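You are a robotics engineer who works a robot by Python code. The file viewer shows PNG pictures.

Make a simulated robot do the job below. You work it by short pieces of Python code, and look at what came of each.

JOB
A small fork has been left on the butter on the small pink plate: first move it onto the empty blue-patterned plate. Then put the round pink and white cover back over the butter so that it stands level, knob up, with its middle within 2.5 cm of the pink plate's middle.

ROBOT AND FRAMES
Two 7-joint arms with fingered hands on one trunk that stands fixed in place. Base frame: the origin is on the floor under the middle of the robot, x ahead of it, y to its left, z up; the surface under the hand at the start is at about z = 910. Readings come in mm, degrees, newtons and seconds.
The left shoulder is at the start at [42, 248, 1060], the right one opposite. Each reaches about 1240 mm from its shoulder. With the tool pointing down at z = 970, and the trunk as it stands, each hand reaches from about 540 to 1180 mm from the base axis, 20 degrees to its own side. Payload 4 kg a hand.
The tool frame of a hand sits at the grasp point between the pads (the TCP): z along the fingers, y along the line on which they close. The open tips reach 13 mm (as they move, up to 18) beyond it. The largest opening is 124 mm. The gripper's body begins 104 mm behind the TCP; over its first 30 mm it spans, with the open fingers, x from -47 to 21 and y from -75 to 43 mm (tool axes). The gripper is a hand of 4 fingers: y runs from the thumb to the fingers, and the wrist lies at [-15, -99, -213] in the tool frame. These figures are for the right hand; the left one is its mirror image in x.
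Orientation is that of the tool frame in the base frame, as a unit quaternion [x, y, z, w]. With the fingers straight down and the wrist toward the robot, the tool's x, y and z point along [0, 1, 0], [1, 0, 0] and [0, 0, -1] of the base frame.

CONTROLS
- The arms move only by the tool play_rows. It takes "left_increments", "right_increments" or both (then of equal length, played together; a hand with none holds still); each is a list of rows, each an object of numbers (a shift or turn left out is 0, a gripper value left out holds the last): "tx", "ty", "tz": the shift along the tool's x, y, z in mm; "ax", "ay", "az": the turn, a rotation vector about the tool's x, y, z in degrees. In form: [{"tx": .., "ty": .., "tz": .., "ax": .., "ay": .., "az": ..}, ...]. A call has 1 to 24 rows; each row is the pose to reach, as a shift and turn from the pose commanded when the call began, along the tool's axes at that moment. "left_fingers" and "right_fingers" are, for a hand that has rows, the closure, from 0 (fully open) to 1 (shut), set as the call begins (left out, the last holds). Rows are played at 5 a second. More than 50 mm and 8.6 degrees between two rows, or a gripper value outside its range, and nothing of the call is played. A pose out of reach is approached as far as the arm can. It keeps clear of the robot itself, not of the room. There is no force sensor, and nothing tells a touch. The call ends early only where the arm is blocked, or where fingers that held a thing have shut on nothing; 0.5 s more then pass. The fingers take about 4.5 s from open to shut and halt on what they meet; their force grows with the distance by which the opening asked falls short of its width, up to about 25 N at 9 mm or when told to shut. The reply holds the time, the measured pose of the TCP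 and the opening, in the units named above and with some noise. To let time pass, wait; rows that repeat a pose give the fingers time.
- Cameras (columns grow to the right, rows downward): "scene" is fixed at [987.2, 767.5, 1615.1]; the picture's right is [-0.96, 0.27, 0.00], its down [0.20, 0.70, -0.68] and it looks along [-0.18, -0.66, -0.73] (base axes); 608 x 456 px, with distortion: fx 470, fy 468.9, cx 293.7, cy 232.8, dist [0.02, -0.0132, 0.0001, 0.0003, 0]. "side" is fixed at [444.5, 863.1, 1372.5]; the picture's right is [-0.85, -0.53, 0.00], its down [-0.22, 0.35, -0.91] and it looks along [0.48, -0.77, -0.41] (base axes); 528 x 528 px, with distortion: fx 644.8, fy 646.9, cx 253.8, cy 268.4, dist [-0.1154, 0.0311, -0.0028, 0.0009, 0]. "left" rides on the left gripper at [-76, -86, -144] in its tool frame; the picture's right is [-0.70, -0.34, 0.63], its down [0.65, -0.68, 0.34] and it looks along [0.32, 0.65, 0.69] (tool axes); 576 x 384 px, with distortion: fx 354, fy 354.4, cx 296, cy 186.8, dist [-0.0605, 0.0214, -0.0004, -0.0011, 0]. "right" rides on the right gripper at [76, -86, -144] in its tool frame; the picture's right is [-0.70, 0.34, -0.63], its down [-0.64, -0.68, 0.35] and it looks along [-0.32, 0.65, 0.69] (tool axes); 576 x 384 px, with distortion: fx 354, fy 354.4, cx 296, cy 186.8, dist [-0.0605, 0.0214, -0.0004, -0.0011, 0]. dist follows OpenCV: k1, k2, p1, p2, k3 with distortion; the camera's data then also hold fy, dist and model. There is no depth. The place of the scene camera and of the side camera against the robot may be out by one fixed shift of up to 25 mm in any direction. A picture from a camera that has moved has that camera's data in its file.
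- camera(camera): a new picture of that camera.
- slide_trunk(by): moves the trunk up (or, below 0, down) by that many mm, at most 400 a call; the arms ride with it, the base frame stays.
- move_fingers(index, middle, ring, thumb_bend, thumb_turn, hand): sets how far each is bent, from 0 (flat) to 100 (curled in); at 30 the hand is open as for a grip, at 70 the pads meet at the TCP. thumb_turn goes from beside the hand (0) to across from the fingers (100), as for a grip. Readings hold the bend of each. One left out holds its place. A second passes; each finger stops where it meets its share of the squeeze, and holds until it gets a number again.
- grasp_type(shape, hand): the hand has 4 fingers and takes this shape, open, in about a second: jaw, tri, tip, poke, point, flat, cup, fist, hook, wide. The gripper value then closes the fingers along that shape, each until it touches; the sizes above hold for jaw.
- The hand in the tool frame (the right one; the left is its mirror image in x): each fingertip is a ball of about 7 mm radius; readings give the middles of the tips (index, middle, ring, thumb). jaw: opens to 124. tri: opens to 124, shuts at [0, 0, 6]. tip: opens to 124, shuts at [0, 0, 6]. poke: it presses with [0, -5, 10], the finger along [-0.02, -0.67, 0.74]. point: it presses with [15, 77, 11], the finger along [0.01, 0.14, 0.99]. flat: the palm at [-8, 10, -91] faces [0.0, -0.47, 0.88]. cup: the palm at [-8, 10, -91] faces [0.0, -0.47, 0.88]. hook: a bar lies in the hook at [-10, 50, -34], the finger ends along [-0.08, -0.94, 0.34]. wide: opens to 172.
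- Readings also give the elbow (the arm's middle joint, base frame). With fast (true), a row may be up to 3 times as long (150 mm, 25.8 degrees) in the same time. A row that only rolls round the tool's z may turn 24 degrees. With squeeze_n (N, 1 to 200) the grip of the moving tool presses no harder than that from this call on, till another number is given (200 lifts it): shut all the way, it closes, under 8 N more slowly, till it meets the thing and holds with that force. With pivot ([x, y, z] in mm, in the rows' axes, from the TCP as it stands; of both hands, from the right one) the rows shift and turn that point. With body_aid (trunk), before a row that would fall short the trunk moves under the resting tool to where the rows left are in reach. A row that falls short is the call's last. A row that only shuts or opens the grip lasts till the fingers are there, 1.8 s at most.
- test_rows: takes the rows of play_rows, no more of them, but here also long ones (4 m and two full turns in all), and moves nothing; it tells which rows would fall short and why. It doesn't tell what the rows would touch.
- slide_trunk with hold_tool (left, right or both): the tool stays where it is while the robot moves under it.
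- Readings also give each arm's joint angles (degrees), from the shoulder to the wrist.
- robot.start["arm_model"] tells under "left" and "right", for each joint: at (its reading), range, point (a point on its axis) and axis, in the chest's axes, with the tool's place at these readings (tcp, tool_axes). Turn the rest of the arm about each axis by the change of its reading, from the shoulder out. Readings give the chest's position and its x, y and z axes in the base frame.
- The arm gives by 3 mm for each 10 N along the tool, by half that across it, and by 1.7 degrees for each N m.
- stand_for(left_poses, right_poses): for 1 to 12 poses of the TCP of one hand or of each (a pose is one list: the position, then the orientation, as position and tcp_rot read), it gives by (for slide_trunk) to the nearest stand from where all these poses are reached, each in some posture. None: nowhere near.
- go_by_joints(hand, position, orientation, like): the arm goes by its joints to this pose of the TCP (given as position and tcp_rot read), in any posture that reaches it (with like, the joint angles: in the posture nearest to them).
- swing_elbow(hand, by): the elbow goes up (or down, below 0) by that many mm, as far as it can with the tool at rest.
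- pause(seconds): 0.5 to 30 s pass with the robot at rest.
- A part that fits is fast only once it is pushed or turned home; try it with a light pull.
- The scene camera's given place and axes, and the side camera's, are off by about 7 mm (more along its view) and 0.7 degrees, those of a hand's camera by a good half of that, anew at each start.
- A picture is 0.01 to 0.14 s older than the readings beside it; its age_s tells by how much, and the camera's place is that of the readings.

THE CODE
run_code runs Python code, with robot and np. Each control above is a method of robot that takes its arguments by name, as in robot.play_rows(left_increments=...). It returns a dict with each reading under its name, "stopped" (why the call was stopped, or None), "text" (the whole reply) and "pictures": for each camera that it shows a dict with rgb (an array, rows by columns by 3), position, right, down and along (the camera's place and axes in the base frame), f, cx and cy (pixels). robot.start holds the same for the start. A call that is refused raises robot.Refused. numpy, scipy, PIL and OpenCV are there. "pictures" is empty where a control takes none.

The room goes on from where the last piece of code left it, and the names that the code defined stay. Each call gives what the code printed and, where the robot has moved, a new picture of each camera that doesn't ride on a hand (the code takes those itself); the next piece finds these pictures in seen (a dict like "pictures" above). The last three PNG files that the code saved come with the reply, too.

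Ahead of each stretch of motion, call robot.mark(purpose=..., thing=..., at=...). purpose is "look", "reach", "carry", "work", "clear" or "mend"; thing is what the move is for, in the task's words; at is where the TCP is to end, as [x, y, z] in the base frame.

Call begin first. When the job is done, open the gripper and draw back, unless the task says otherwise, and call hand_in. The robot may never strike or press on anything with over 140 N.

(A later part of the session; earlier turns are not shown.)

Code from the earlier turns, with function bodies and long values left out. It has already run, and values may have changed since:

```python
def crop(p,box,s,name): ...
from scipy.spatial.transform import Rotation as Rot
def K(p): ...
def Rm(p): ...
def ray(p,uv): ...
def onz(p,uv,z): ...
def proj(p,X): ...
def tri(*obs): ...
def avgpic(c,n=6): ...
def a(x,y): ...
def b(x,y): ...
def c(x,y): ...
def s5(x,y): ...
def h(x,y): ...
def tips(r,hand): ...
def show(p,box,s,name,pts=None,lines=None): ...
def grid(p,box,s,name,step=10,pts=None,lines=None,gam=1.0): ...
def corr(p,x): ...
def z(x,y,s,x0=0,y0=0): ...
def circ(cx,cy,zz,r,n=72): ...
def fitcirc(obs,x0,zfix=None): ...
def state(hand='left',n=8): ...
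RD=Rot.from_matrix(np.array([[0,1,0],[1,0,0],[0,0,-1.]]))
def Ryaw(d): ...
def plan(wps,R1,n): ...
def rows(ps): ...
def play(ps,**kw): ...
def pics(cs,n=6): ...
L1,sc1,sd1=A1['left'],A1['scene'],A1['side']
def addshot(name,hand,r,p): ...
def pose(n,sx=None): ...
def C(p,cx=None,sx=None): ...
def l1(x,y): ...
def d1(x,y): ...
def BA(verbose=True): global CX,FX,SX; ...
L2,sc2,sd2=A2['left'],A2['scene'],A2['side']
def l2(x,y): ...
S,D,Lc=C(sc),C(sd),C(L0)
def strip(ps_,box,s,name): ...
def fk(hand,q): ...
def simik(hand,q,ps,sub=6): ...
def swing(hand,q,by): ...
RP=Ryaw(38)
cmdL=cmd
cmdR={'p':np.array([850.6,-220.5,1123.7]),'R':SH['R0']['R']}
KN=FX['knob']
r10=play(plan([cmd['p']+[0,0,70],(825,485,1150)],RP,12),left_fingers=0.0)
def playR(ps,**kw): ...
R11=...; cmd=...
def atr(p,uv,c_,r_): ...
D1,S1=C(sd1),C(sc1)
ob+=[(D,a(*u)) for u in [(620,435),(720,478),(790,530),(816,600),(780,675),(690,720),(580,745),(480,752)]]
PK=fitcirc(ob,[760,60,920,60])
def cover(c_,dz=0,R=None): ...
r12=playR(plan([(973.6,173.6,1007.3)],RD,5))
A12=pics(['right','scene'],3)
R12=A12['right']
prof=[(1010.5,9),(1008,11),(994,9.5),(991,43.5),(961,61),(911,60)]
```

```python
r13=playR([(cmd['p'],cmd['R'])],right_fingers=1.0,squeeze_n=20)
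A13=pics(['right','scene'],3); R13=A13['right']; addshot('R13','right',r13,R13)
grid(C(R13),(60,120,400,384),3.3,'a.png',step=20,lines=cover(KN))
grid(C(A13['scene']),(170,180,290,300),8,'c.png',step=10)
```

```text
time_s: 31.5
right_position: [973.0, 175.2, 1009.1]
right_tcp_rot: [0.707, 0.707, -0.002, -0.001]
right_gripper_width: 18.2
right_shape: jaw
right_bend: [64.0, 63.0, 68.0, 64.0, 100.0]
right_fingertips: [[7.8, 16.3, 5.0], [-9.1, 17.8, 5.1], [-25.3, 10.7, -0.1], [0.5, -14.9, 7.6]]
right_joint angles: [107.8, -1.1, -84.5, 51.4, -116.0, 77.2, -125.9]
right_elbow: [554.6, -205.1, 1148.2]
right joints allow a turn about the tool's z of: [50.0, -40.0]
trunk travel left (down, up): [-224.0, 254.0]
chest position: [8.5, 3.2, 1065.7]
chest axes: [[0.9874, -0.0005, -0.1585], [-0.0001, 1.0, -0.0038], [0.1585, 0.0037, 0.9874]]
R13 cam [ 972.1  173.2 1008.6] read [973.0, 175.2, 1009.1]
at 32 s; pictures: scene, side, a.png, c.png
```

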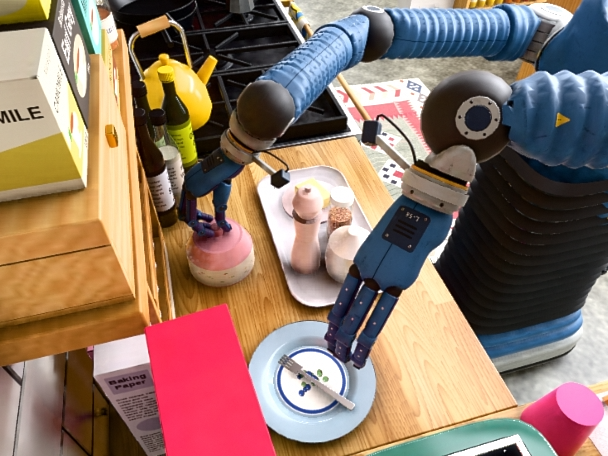

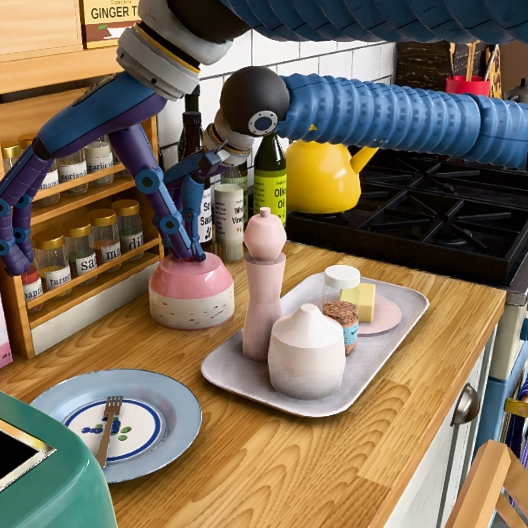

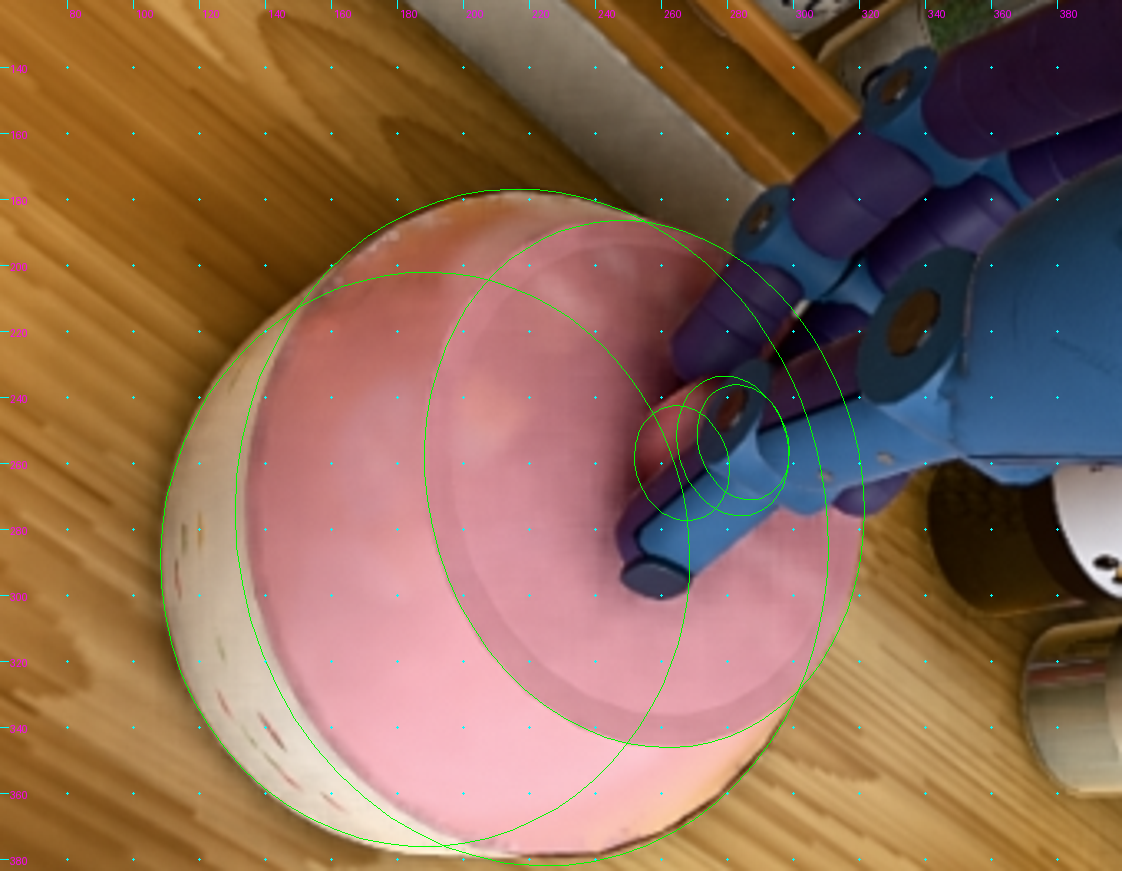

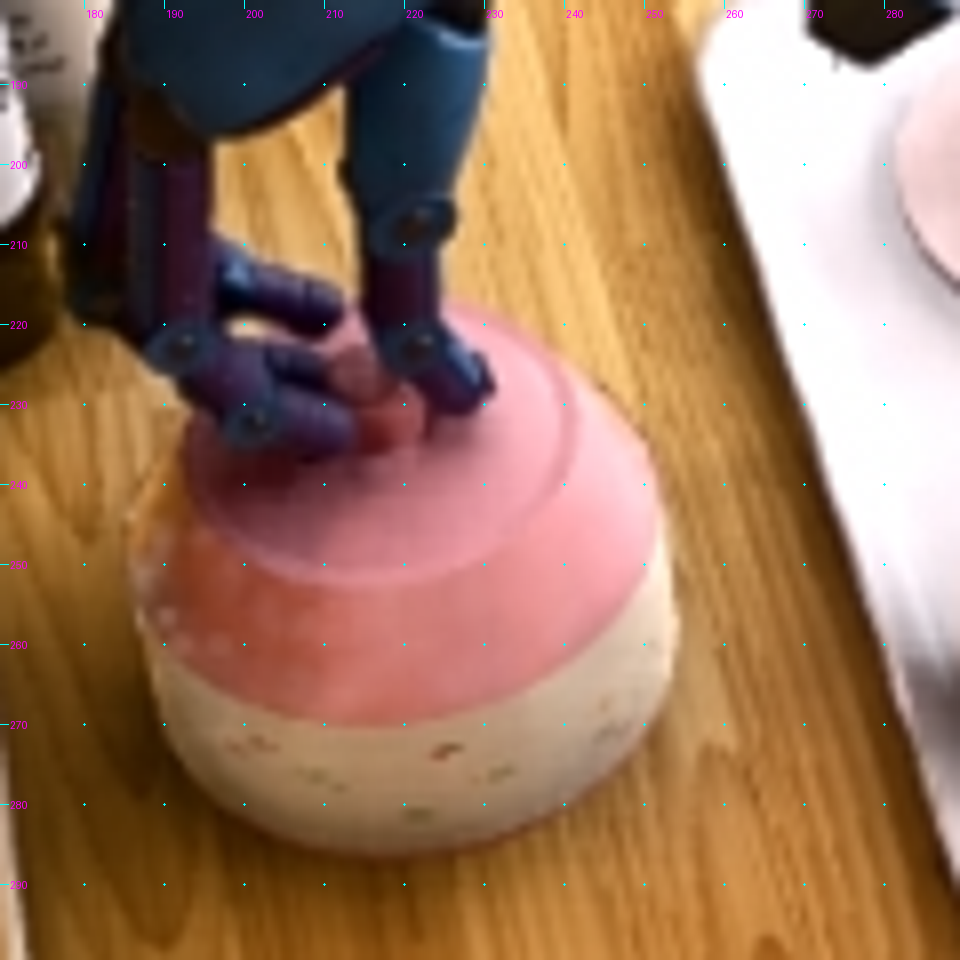

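```python
robot.mark(purpose='carry',thing='round pink and white cover',at=[757,64,1020])
r14=playR(plan([cmd['p']+[0,-2,32]],RD,4))
A14=pics(['right','scene','side'],3); R14=A14['right']; addshot('R14','right',r14,R14)
dd=pose('R14')[0]-pose('R13')[0]; print(dd)
grid(C(R14),(60,120,400,384),3.3,'a.png',step=20,lines=cover(KN+dd,dd[2]))
grid(C(A14['side']),(130,200,260,340),7,'b.png',step=10,lines=cover(KN+dd,dd[2]))
ps=plan([(960,145,1068),(890,85,1078),(810,66,1076),(758.3,64,1070)],RD,16)
print(np.array([p for p,_ in ps]).round())
qs=simik('right',r14['right_joint angles'],ps+[(np.array([758,64,1020]),RD)])
for i in (4,8,12,16): print(qs[i].round(),fk('right',qs[i])[2][3:6].round().tolist())
print(robot.test_rows(right_increments=rows(ps+[(np.array([758,64,1020]),RD)]))['text'])
```

```text
time_s: 32.7
right_position: [971.6, 170.8, 1042.6]
right_tcp_rot: [0.707, 0.707, -0.001, -0.001]
right_gripper_width: 16.1
right_shape: jaw
right_bend: [65.0, 63.0, 68.0, 65.0, 100.0]
right_fingertips: [[8.5, 15.5, 4.9], [-9.1, 17.8, 5.1], [-25.3, 10.7, -0.1], [-1.4, -14.4, 8.1]]
right_joint angles: [109.7, -1.5, -83.7, 50.0, -114.7, 78.3, -127.4]
right_elbow: [550.4, -199.5, 1164.8]
right joints allow a turn about the tool's z of: [50.0, -30.0]
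trunk travel left (down, up): [-224.0, 254.0]
chest position: [8.8, 3.3, 1065.7]
chest axes: [[0.9873, -0.0006, -0.1587], [0.0, 1.0, -0.0038], [0.1587, 0.0038, 0.9873]]
R14 cam [ 972.1  171.1 1040.2] read [971.6, 170.8, 1042.6]
[-0.6910601  -3.21375893 32.51557597]
[[ 972.  168. 1045.]
 [ 970.  161. 1053.]
 [ 965.  153. 1063.]
 [ 958.  142. 1069.]
 [ 946.  128. 1072.]
 [ 930.  112. 1075.]
 [ 911.   96. 1077.]
 [ 890.   85. 1078.]
 [ 868.   77. 1078.]
 [ 845.   71. 1077.]
 [ 824.   67. 1077.]
 [ 804.   66. 1076.]
 [ 788.   65. 1074.]
 [ 774.   64. 1072.]
 [ 764.   64. 1071.]
 [ 758.   64. 1070.]]
[ 111.    4.  -83.   58. -114.   81. -126.] [[552.0, -250.0, 1174.0], [666.0, -149.0, 1212.0], [847.0, 113.0, 1286.0]]
[ 112.   15.  -82.   78. -113.   86. -117.] [[542.0, -346.0, 1176.0], [636.0, -226.0, 1217.0], [769.0, 62.0, 1291.0]]
[ 112.   20.  -82.   92. -112.   91. -109.] [[531.0, -392.0, 1178.0], [604.0, -258.0, 1218.0], [689.0, 50.0, 1287.0]]
[ 109.   22.  -83.   99. -115.   90. -104.] [[531.0, -408.0, 1153.0], [596.0, -267.0, 1183.0], [659.0, 49.0, 1233.0]]
every row is in reach
right fingertips at the last pose, as now bent (base frame): [[772.0, 71.0, 1017.0], [775.0, 54.0, 1017.0], [768.0, 38.0, 1022.0], [743.0, 62.0, 1015.0]]
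at 33 s; pictures: scene, side, a.png, b.png
```

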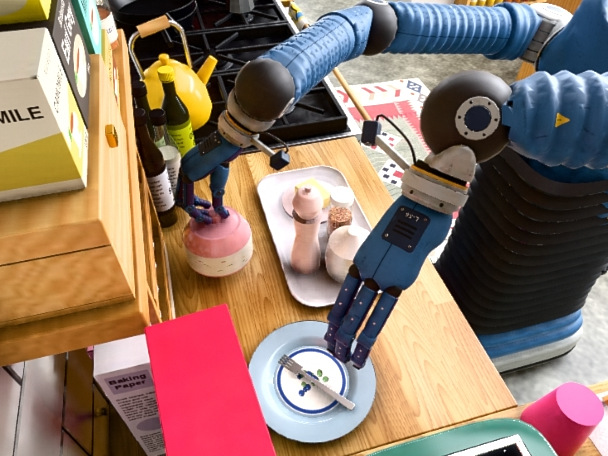

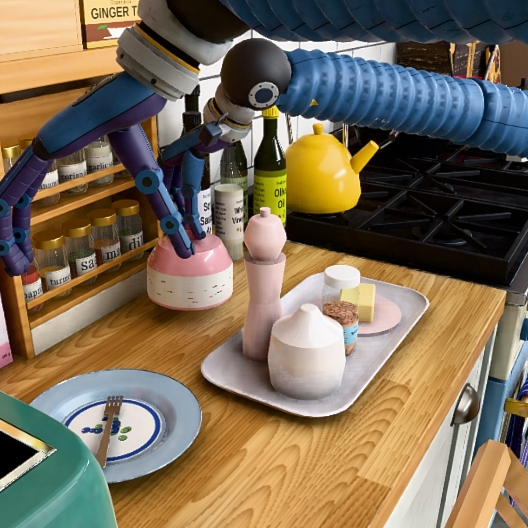

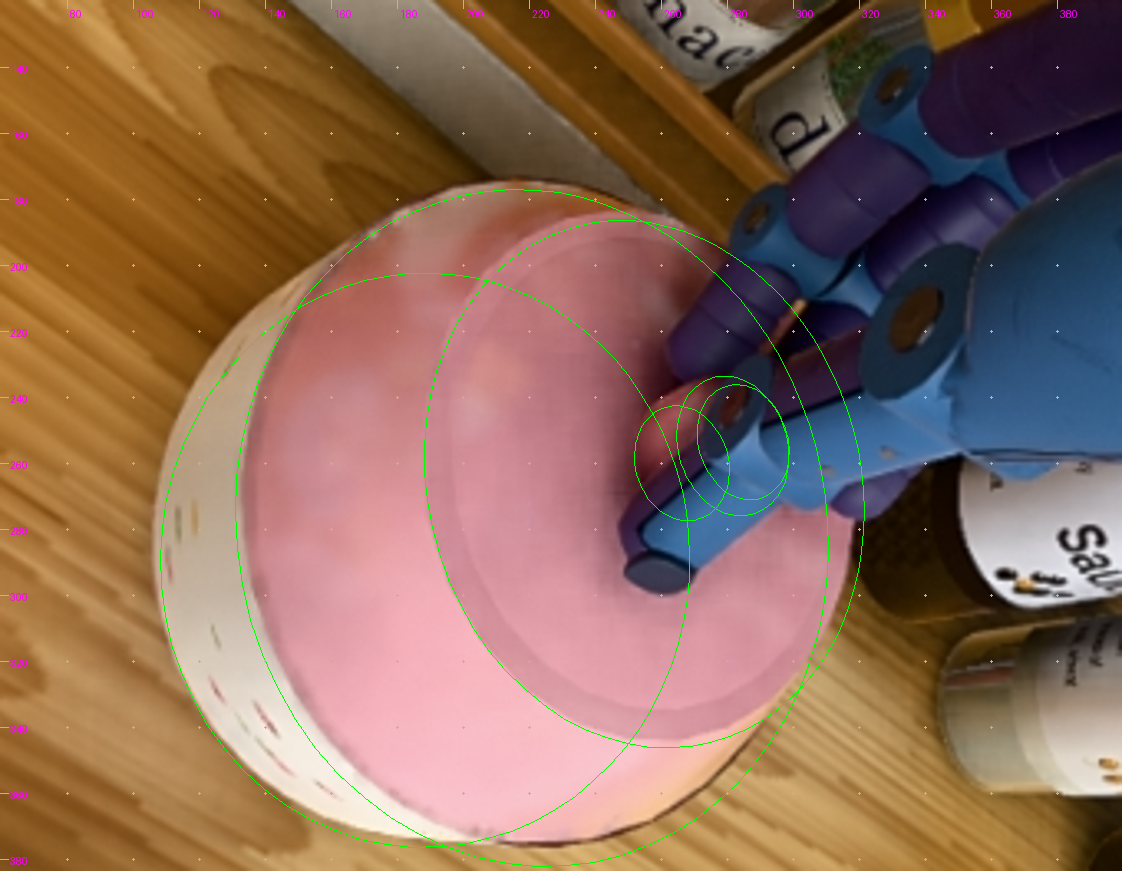

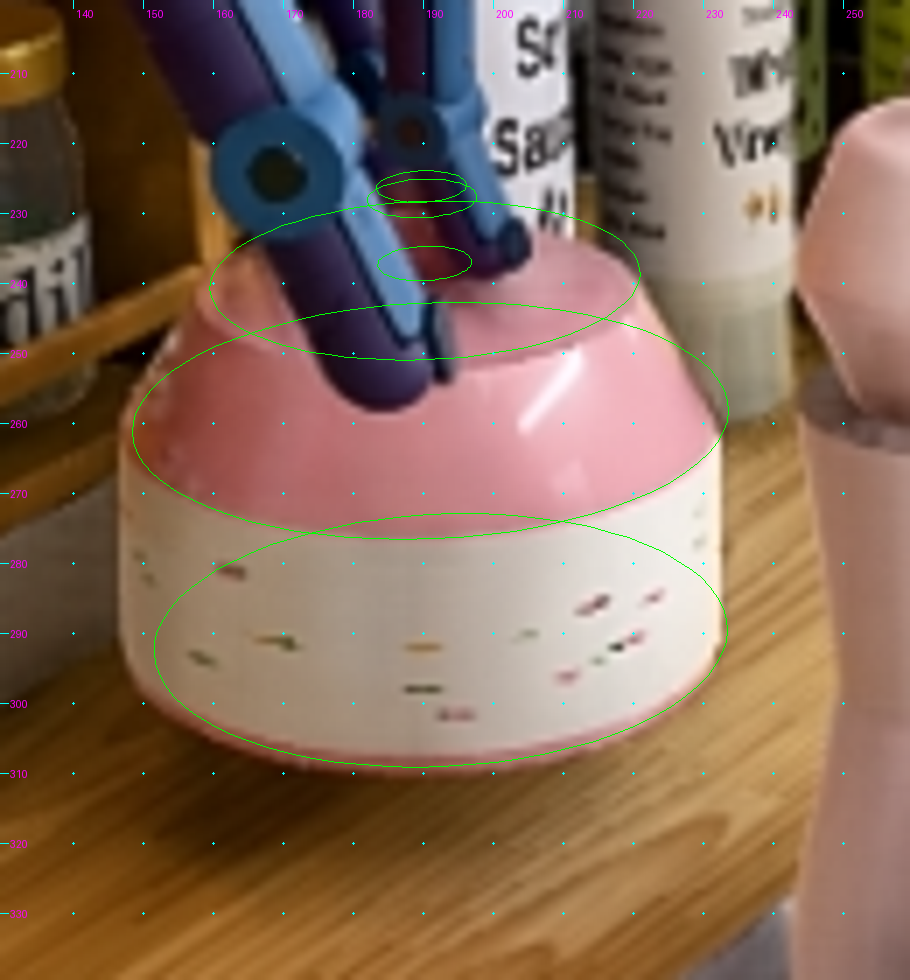

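```python
r15=playR(plan([(960,145,1068),(890,85,1078),(810,66,1076),(756.3,63.5,1068)],RD,16))
A15=pics(['right','scene','side'],4); R15=A15['right']; addshot('R15','right',r15,R15)
dd=pose('R15')[0]-pose('R13')[0]; print(dd,KN+dd)
pl=[circ(*PK[0])]
grid(C(R15),(20,120,400,384),3.2,'a.png',step=20,lines=cover(KN+dd,dd[2])+pl)
grid(C(A15['side']),(290,190,420,345),7,'b.png',step=10,lines=cover(KN+dd,dd[2])+pl)
grid(C(A15['scene']),(260,115,370,235),8,'c.png',step=10,lines=cover(KN+dd,dd[2])+pl)
```

```text
time_s: 36.4
right_position: [754.4, 62.0, 1070.2]
right_tcp_rot: [0.707, 0.707, -0.001, -0.001]
right_gripper_width: 15.2
right_shape: jaw
right_bend: [65.0, 63.0, 68.0, 66.0, 100.0]
right_fingertips: [[8.5, 15.5, 4.9], [-9.1, 17.8, 5.1], [-25.3, 10.7, -0.1], [1.3, -14.9, 7.6]]
right_joint angles: [112.1, 21.8, -81.0, 98.1, -111.9, 92.8, -105.9]
right_elbow: [524.2, -407.7, 1182.7]
right joints allow a turn about the tool's z of: [310.0, -60.0]
trunk travel left (down, up): [-224.0, 254.0]
chest position: [9.2, 1.7, 1066.3]
chest axes: [[0.9873, -0.0004, -0.1586], [0.0, 1.0, -0.0024], [0.1586, 0.0023, 0.9873]]
R15 cam [ 755.6   61.9 1069.8] read [754.4, 62.0, 1070.2]
[-217.53653463 -112.20380022   61.11609532] [ 757.28836159   60.35908966 1070.39101887]
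at 36 s; pictures: scene, side, a.png, b.png, c.png
```

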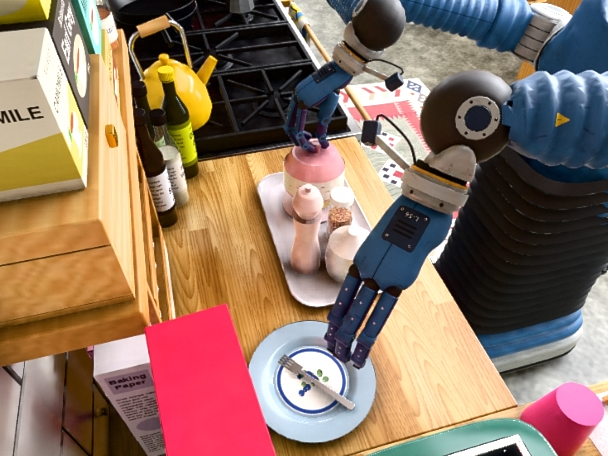

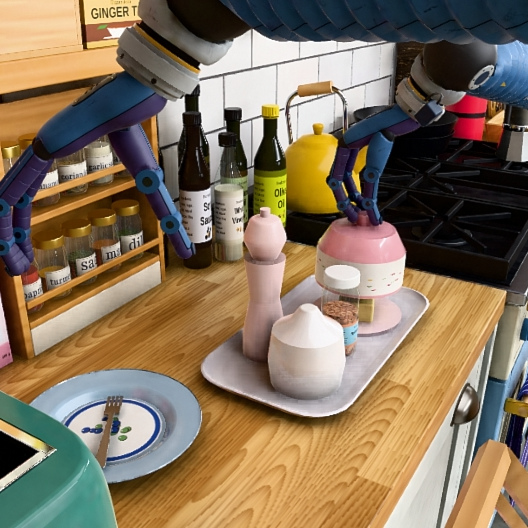

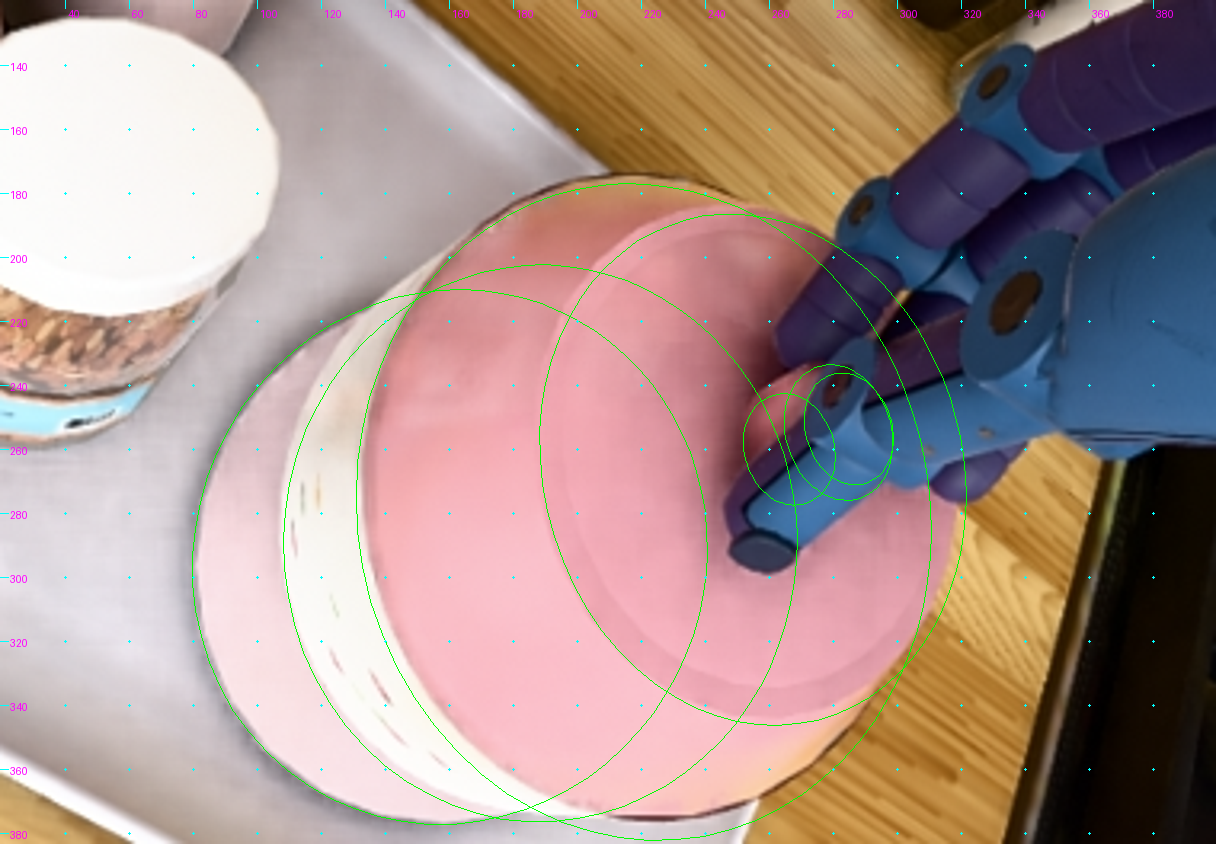

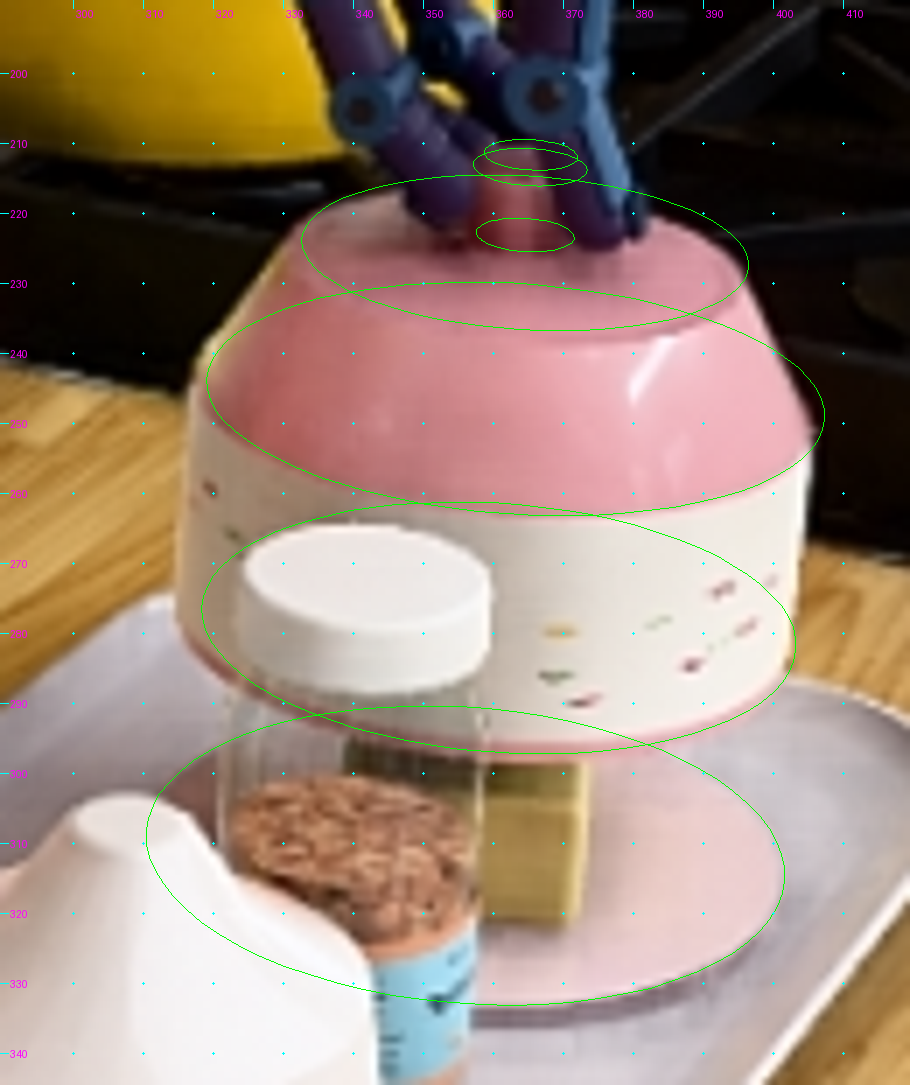

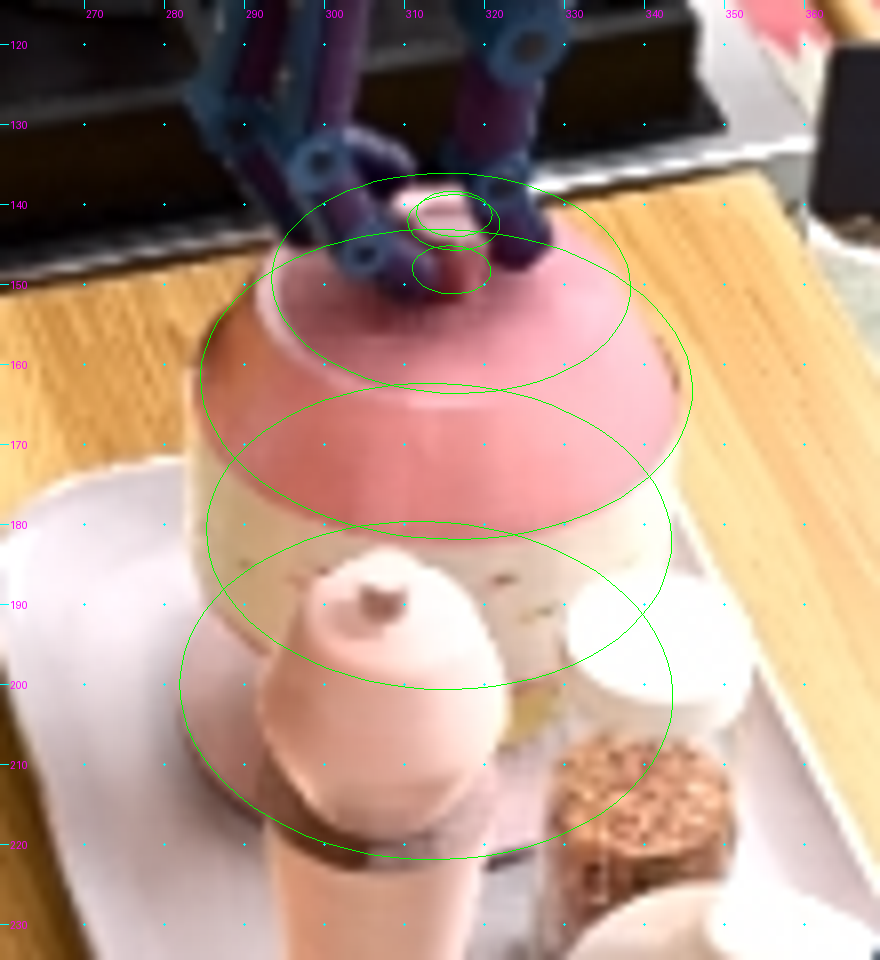

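```python
r16=playR(plan([cmd['p']+[0.3,1.3,-50.3]],RD,7))
A16=pics(['right','scene','side'],4); R16=A16['right']; addshot('R16','right',r16,R16)
dd=pose('R16')[0]-pose('R13')[0]; print(dd,KN+dd)
grid(C(R16),(20,120,400,384),3.2,'a.png',step=20,lines=cover(KN+dd,dd[2]))
grid(C(A16['side']),(290,210,420,345),8,'b.png',step=10)
```

```text
time_s: 38.4
right_position: [754.9, 63.7, 1020.1]
right_tcp_rot: [0.707, 0.707, -0.002, -0.001]
right_gripper_width: 15.1
right_shape: jaw
right_bend: [65.0, 63.0, 68.0, 66.0, 100.0]
right_fingertips: [[8.5, 15.5, 4.9], [-9.1, 17.8, 5.1], [-25.3, 10.7, -0.1], [1.3, -14.9, 7.6]]
right_joint angles: [109.4, 22.3, -83.0, 100.2, -114.7, 90.8, -103.8]
right_elbow: [527.7, -409.2, 1159.5]
right joints allow a turn about the tool's z of: [310.0, -60.0]
trunk travel left (down, up): [-224.0, 254.0]
chest position: [9.1, 1.8, 1066.3]
chest axes: [[0.9874, -0.0004, -0.1585], [0.0, 1.0, -0.0024], [0.1585, 0.0024, 0.9874]]
R16 cam [ 755.2   63.3 1019.1] read [754.9, 63.7, 1020.1]
[-217.52104544 -110.67259718   10.74662832] [ 757.30385077   61.8902927  1020.02155187]
at 38 s; pictures: scene, side, a.png, b.png
```

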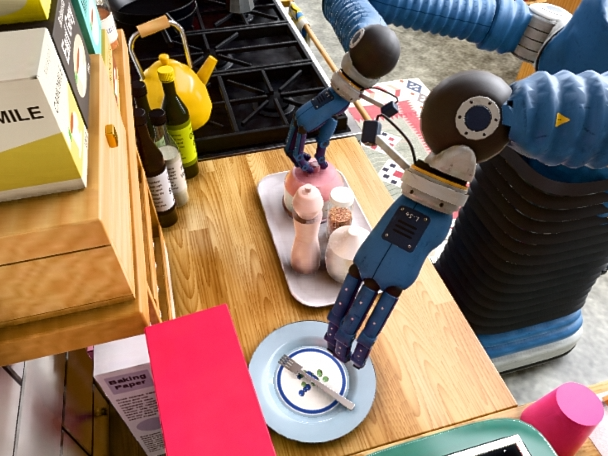

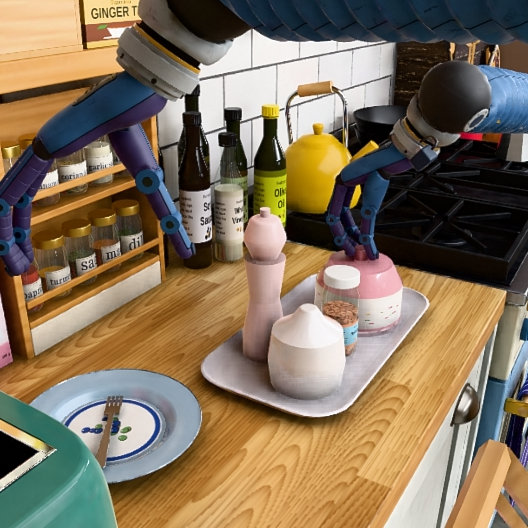

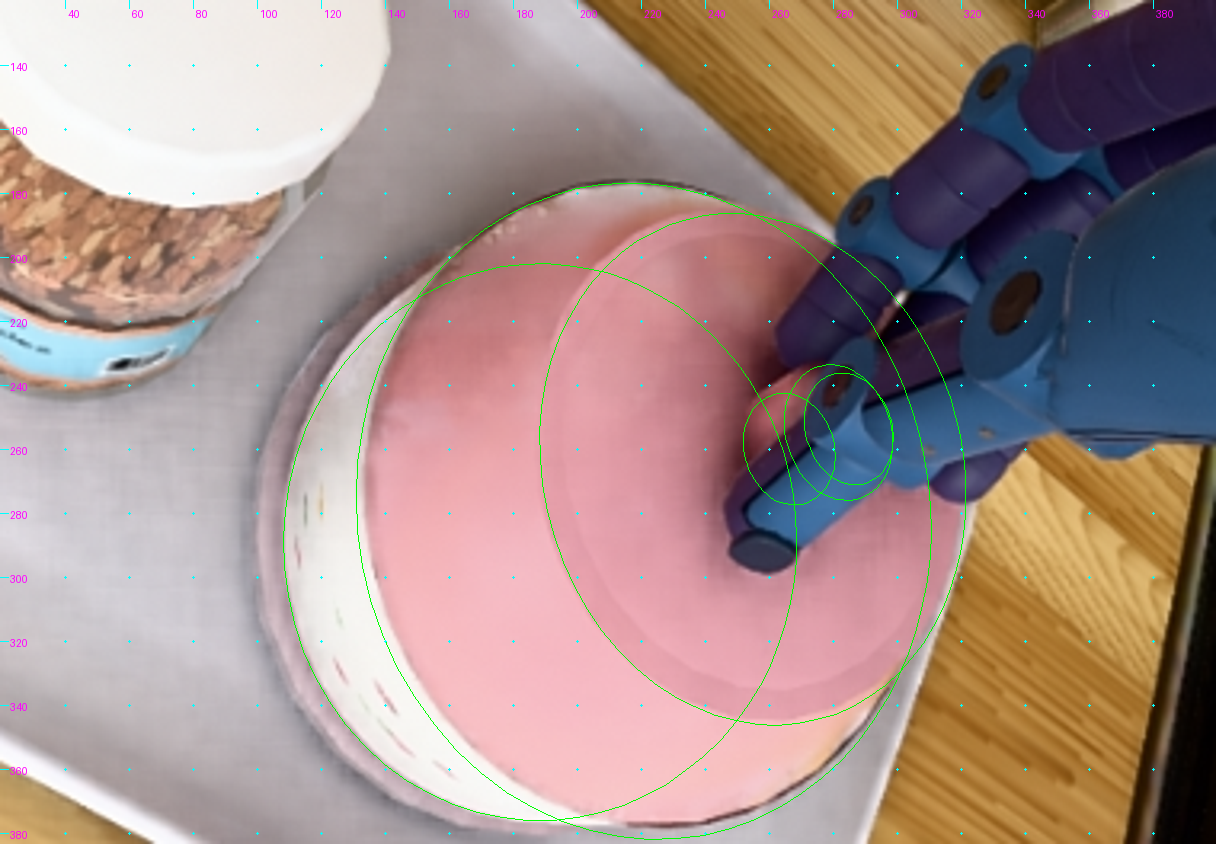

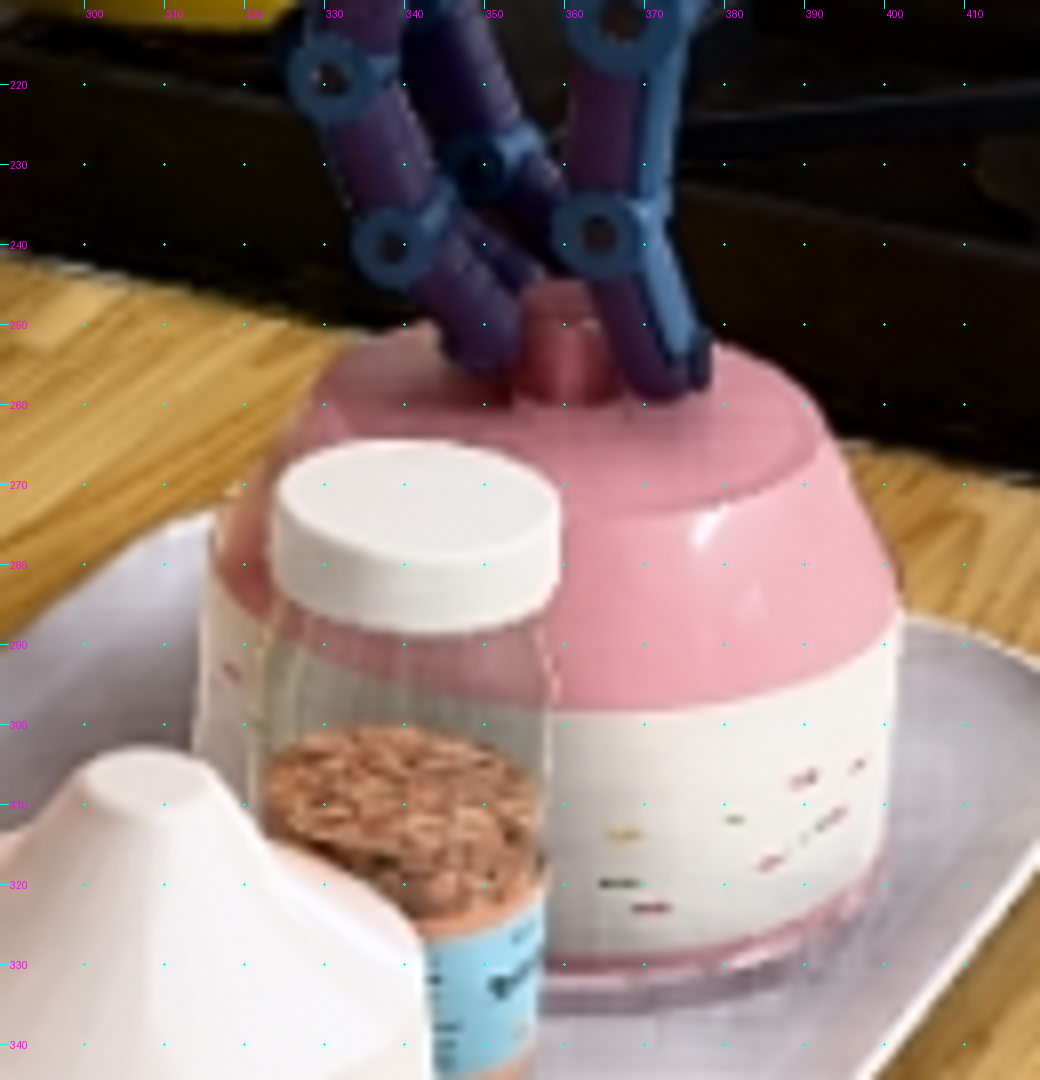

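```python
robot.mark(purpose='clear',thing='round pink and white cover',at=[750,10,1150])
r17=playR([(cmd['p'],cmd['R'])],right_fingers=0.66)
if r17['stopped'] is None and r17['right_gripper_width']>34:
    r18=playR(plan([cmd['p']+[0,0,50],(750,10,1150)],RD,11),right_fingers=0.0)
    A18=pics(['right','scene','side','left'],4); R18=A18['right']; addshot('R18','right',r18,R18)
    cv_=cover(PK[0],11)
    grid(C(R18),(0,60,400,384),3,'a.png',step=20,lines=cv_+pl)
    grid(C(A18['side']),(290,210,420,345),8,'b.png',step=10,lines=cv_+pl)
    grid(C(A18['scene']),(260,140,370,235),9,'c.png',step=10,lines=cv_)
```

```text
time_s: 39.7
right_position: [754.9, 62.7, 1020.0]
right_tcp_rot: [0.707, 0.707, -0.001, -0.001]
right_gripper_width: 43.4
right_shape: jaw
right_bend: [57.0, 56.0, 57.0, 56.0, 100.0]
right_fingertips: [[7.4, 28.1, 4.9], [-8.3, 28.9, 4.8], [-24.3, 28.0, -1.0], [0.9, -28.9, 6.5]]
right_joint angles: [109.4, 22.4, -83.0, 100.3, -114.7, 90.8, -103.8]
right_elbow: [525.6, -412.0, 1157.6]
right joints allow a turn about the tool's z of: [310.0, -60.0]
trunk travel left (down, up): [-224.0, 254.0]
chest position: [9.0, 1.7, 1066.3]
chest axes: [[0.9874, -0.0004, -0.1584], [0.0, 1.0, -0.0023], [0.1584, 0.0023, 0.9874]]
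time_s: 42.5
right_position: [748.9, 9.2, 1152.0]
right_tcp_rot: [0.707, 0.707, -0.001, -0.001]
right_gripper_width: 115.5
right_shape: jaw
right_bend: [30.0, 30.0, 30.0, 14.0, 98.0]
right_fingertips: [[7.6, 69.0, 5.3], [-9.0, 68.8, 4.8], [-25.5, 70.5, 0.1], [-0.3, -68.8, 1.1]]
right_joint angles: [116.6, 25.8, -77.7, 97.2, -106.9, 95.6, -111.3]
right_elbow: [500.0, -442.6, 1216.0]
right joints allow a turn about the tool's z of: [140.0, -50.0]
trunk travel left (down, up): [-224.0, 254.0]
chest position: [8.9, 1.4, 1066.3]
chest axes: [[0.9874, -0.0003, -0.1584], [0.0, 1.0, -0.002], [0.1584, 0.002, 0.9874]]
R18 cam [ 748.8    8.7 1151. ] read [748.9, 9.2, 1152.0]
at 43 s; pictures: scene, side, a.png, b.png, c.png
```

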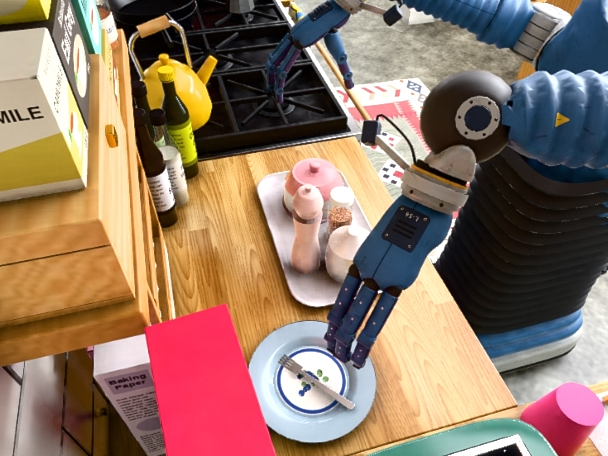

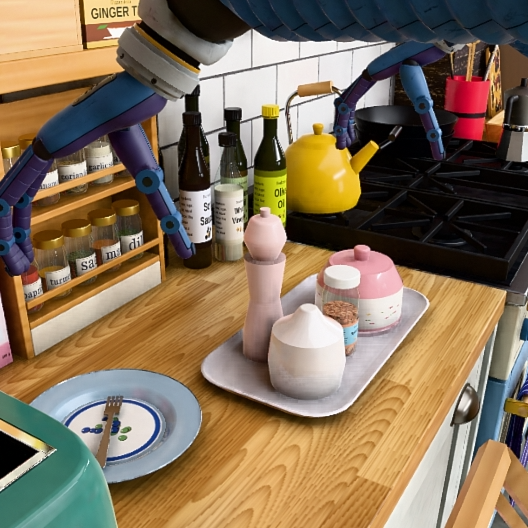

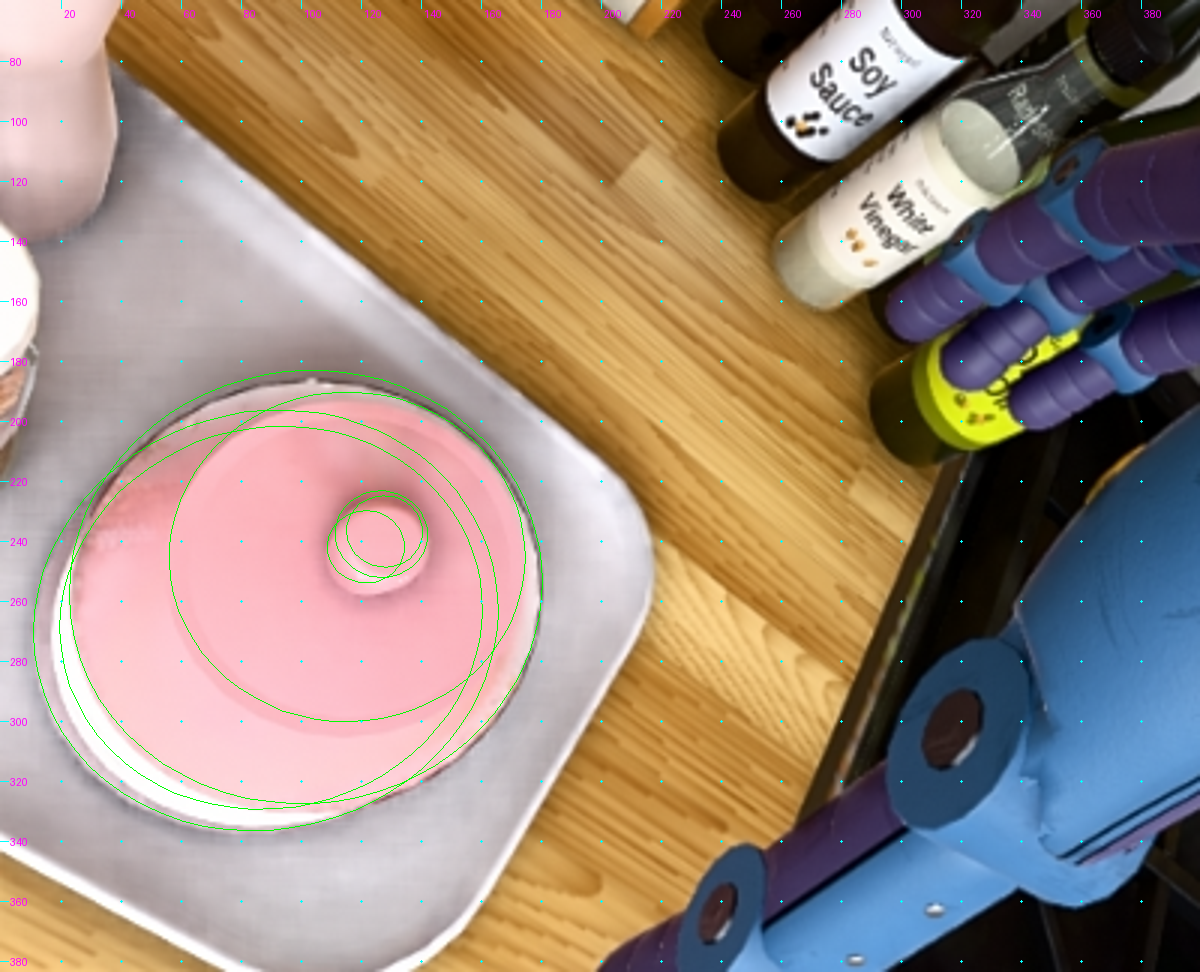

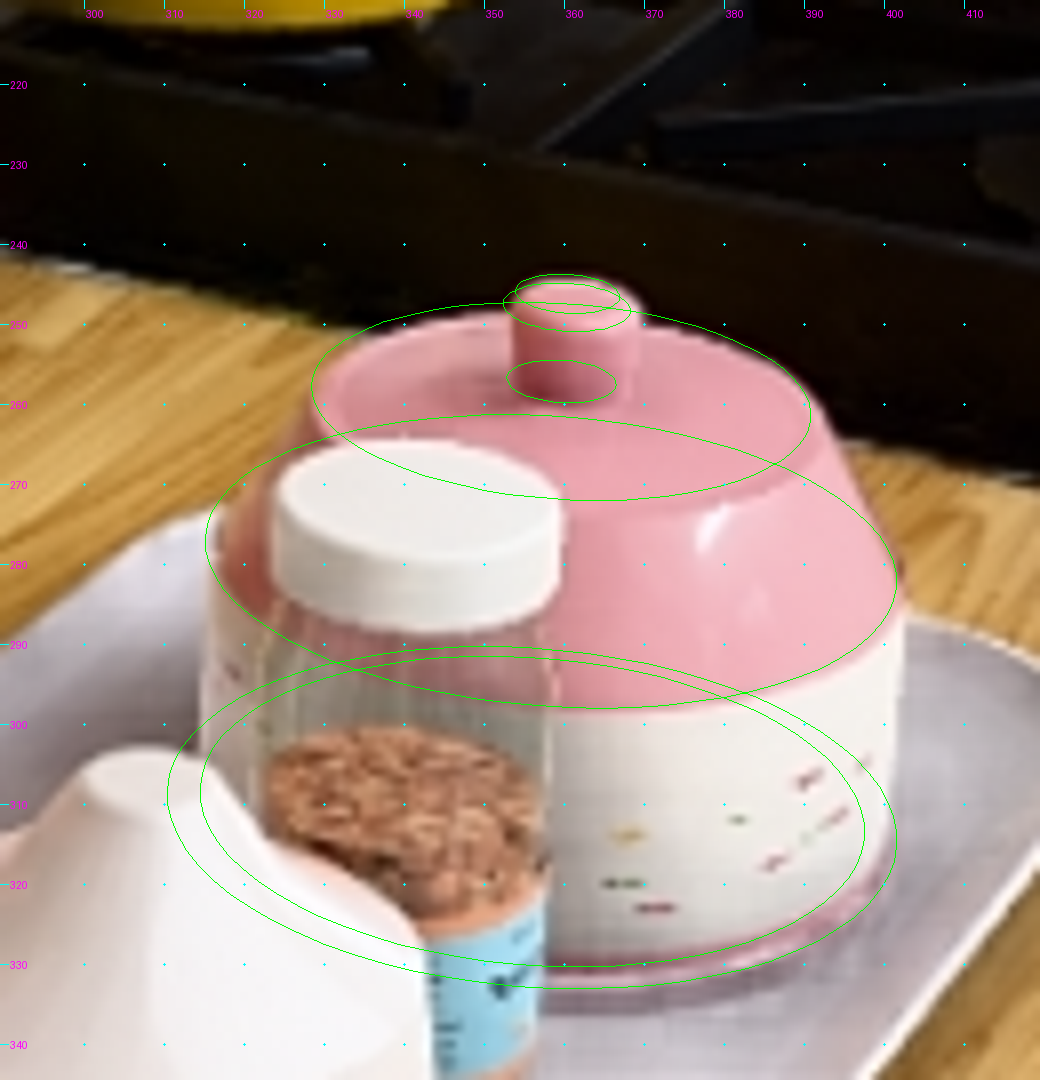

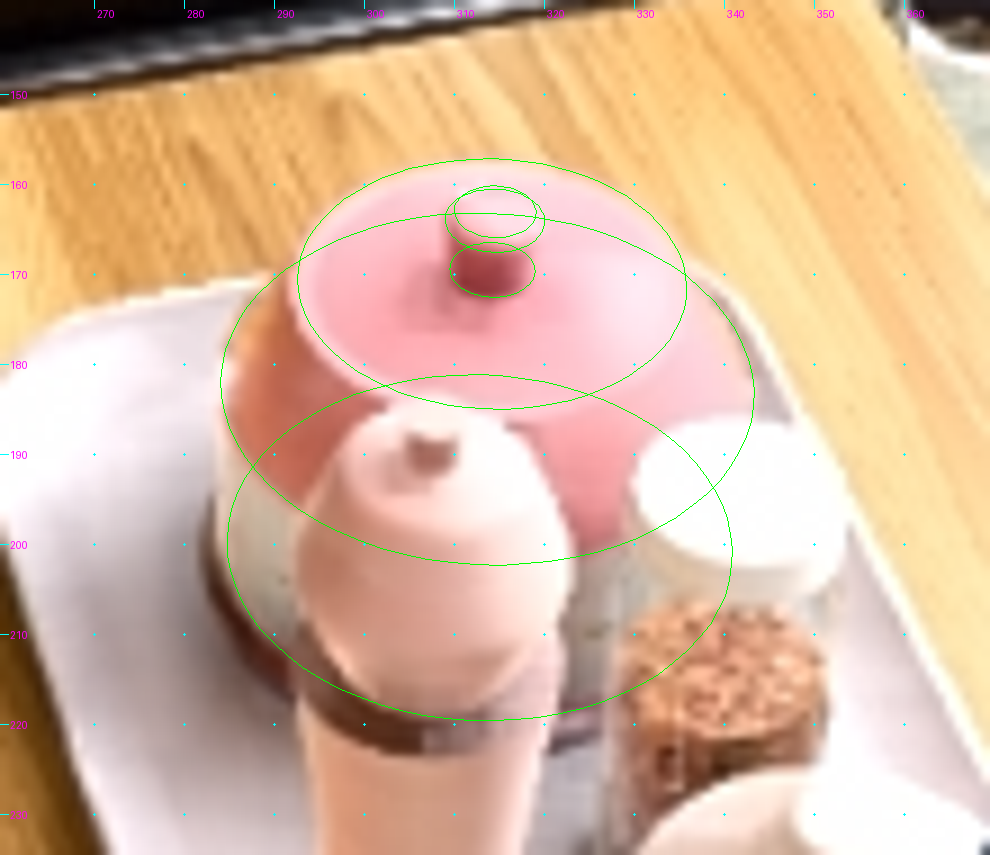

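Request:
hand_in()

```text
Handed in.
```

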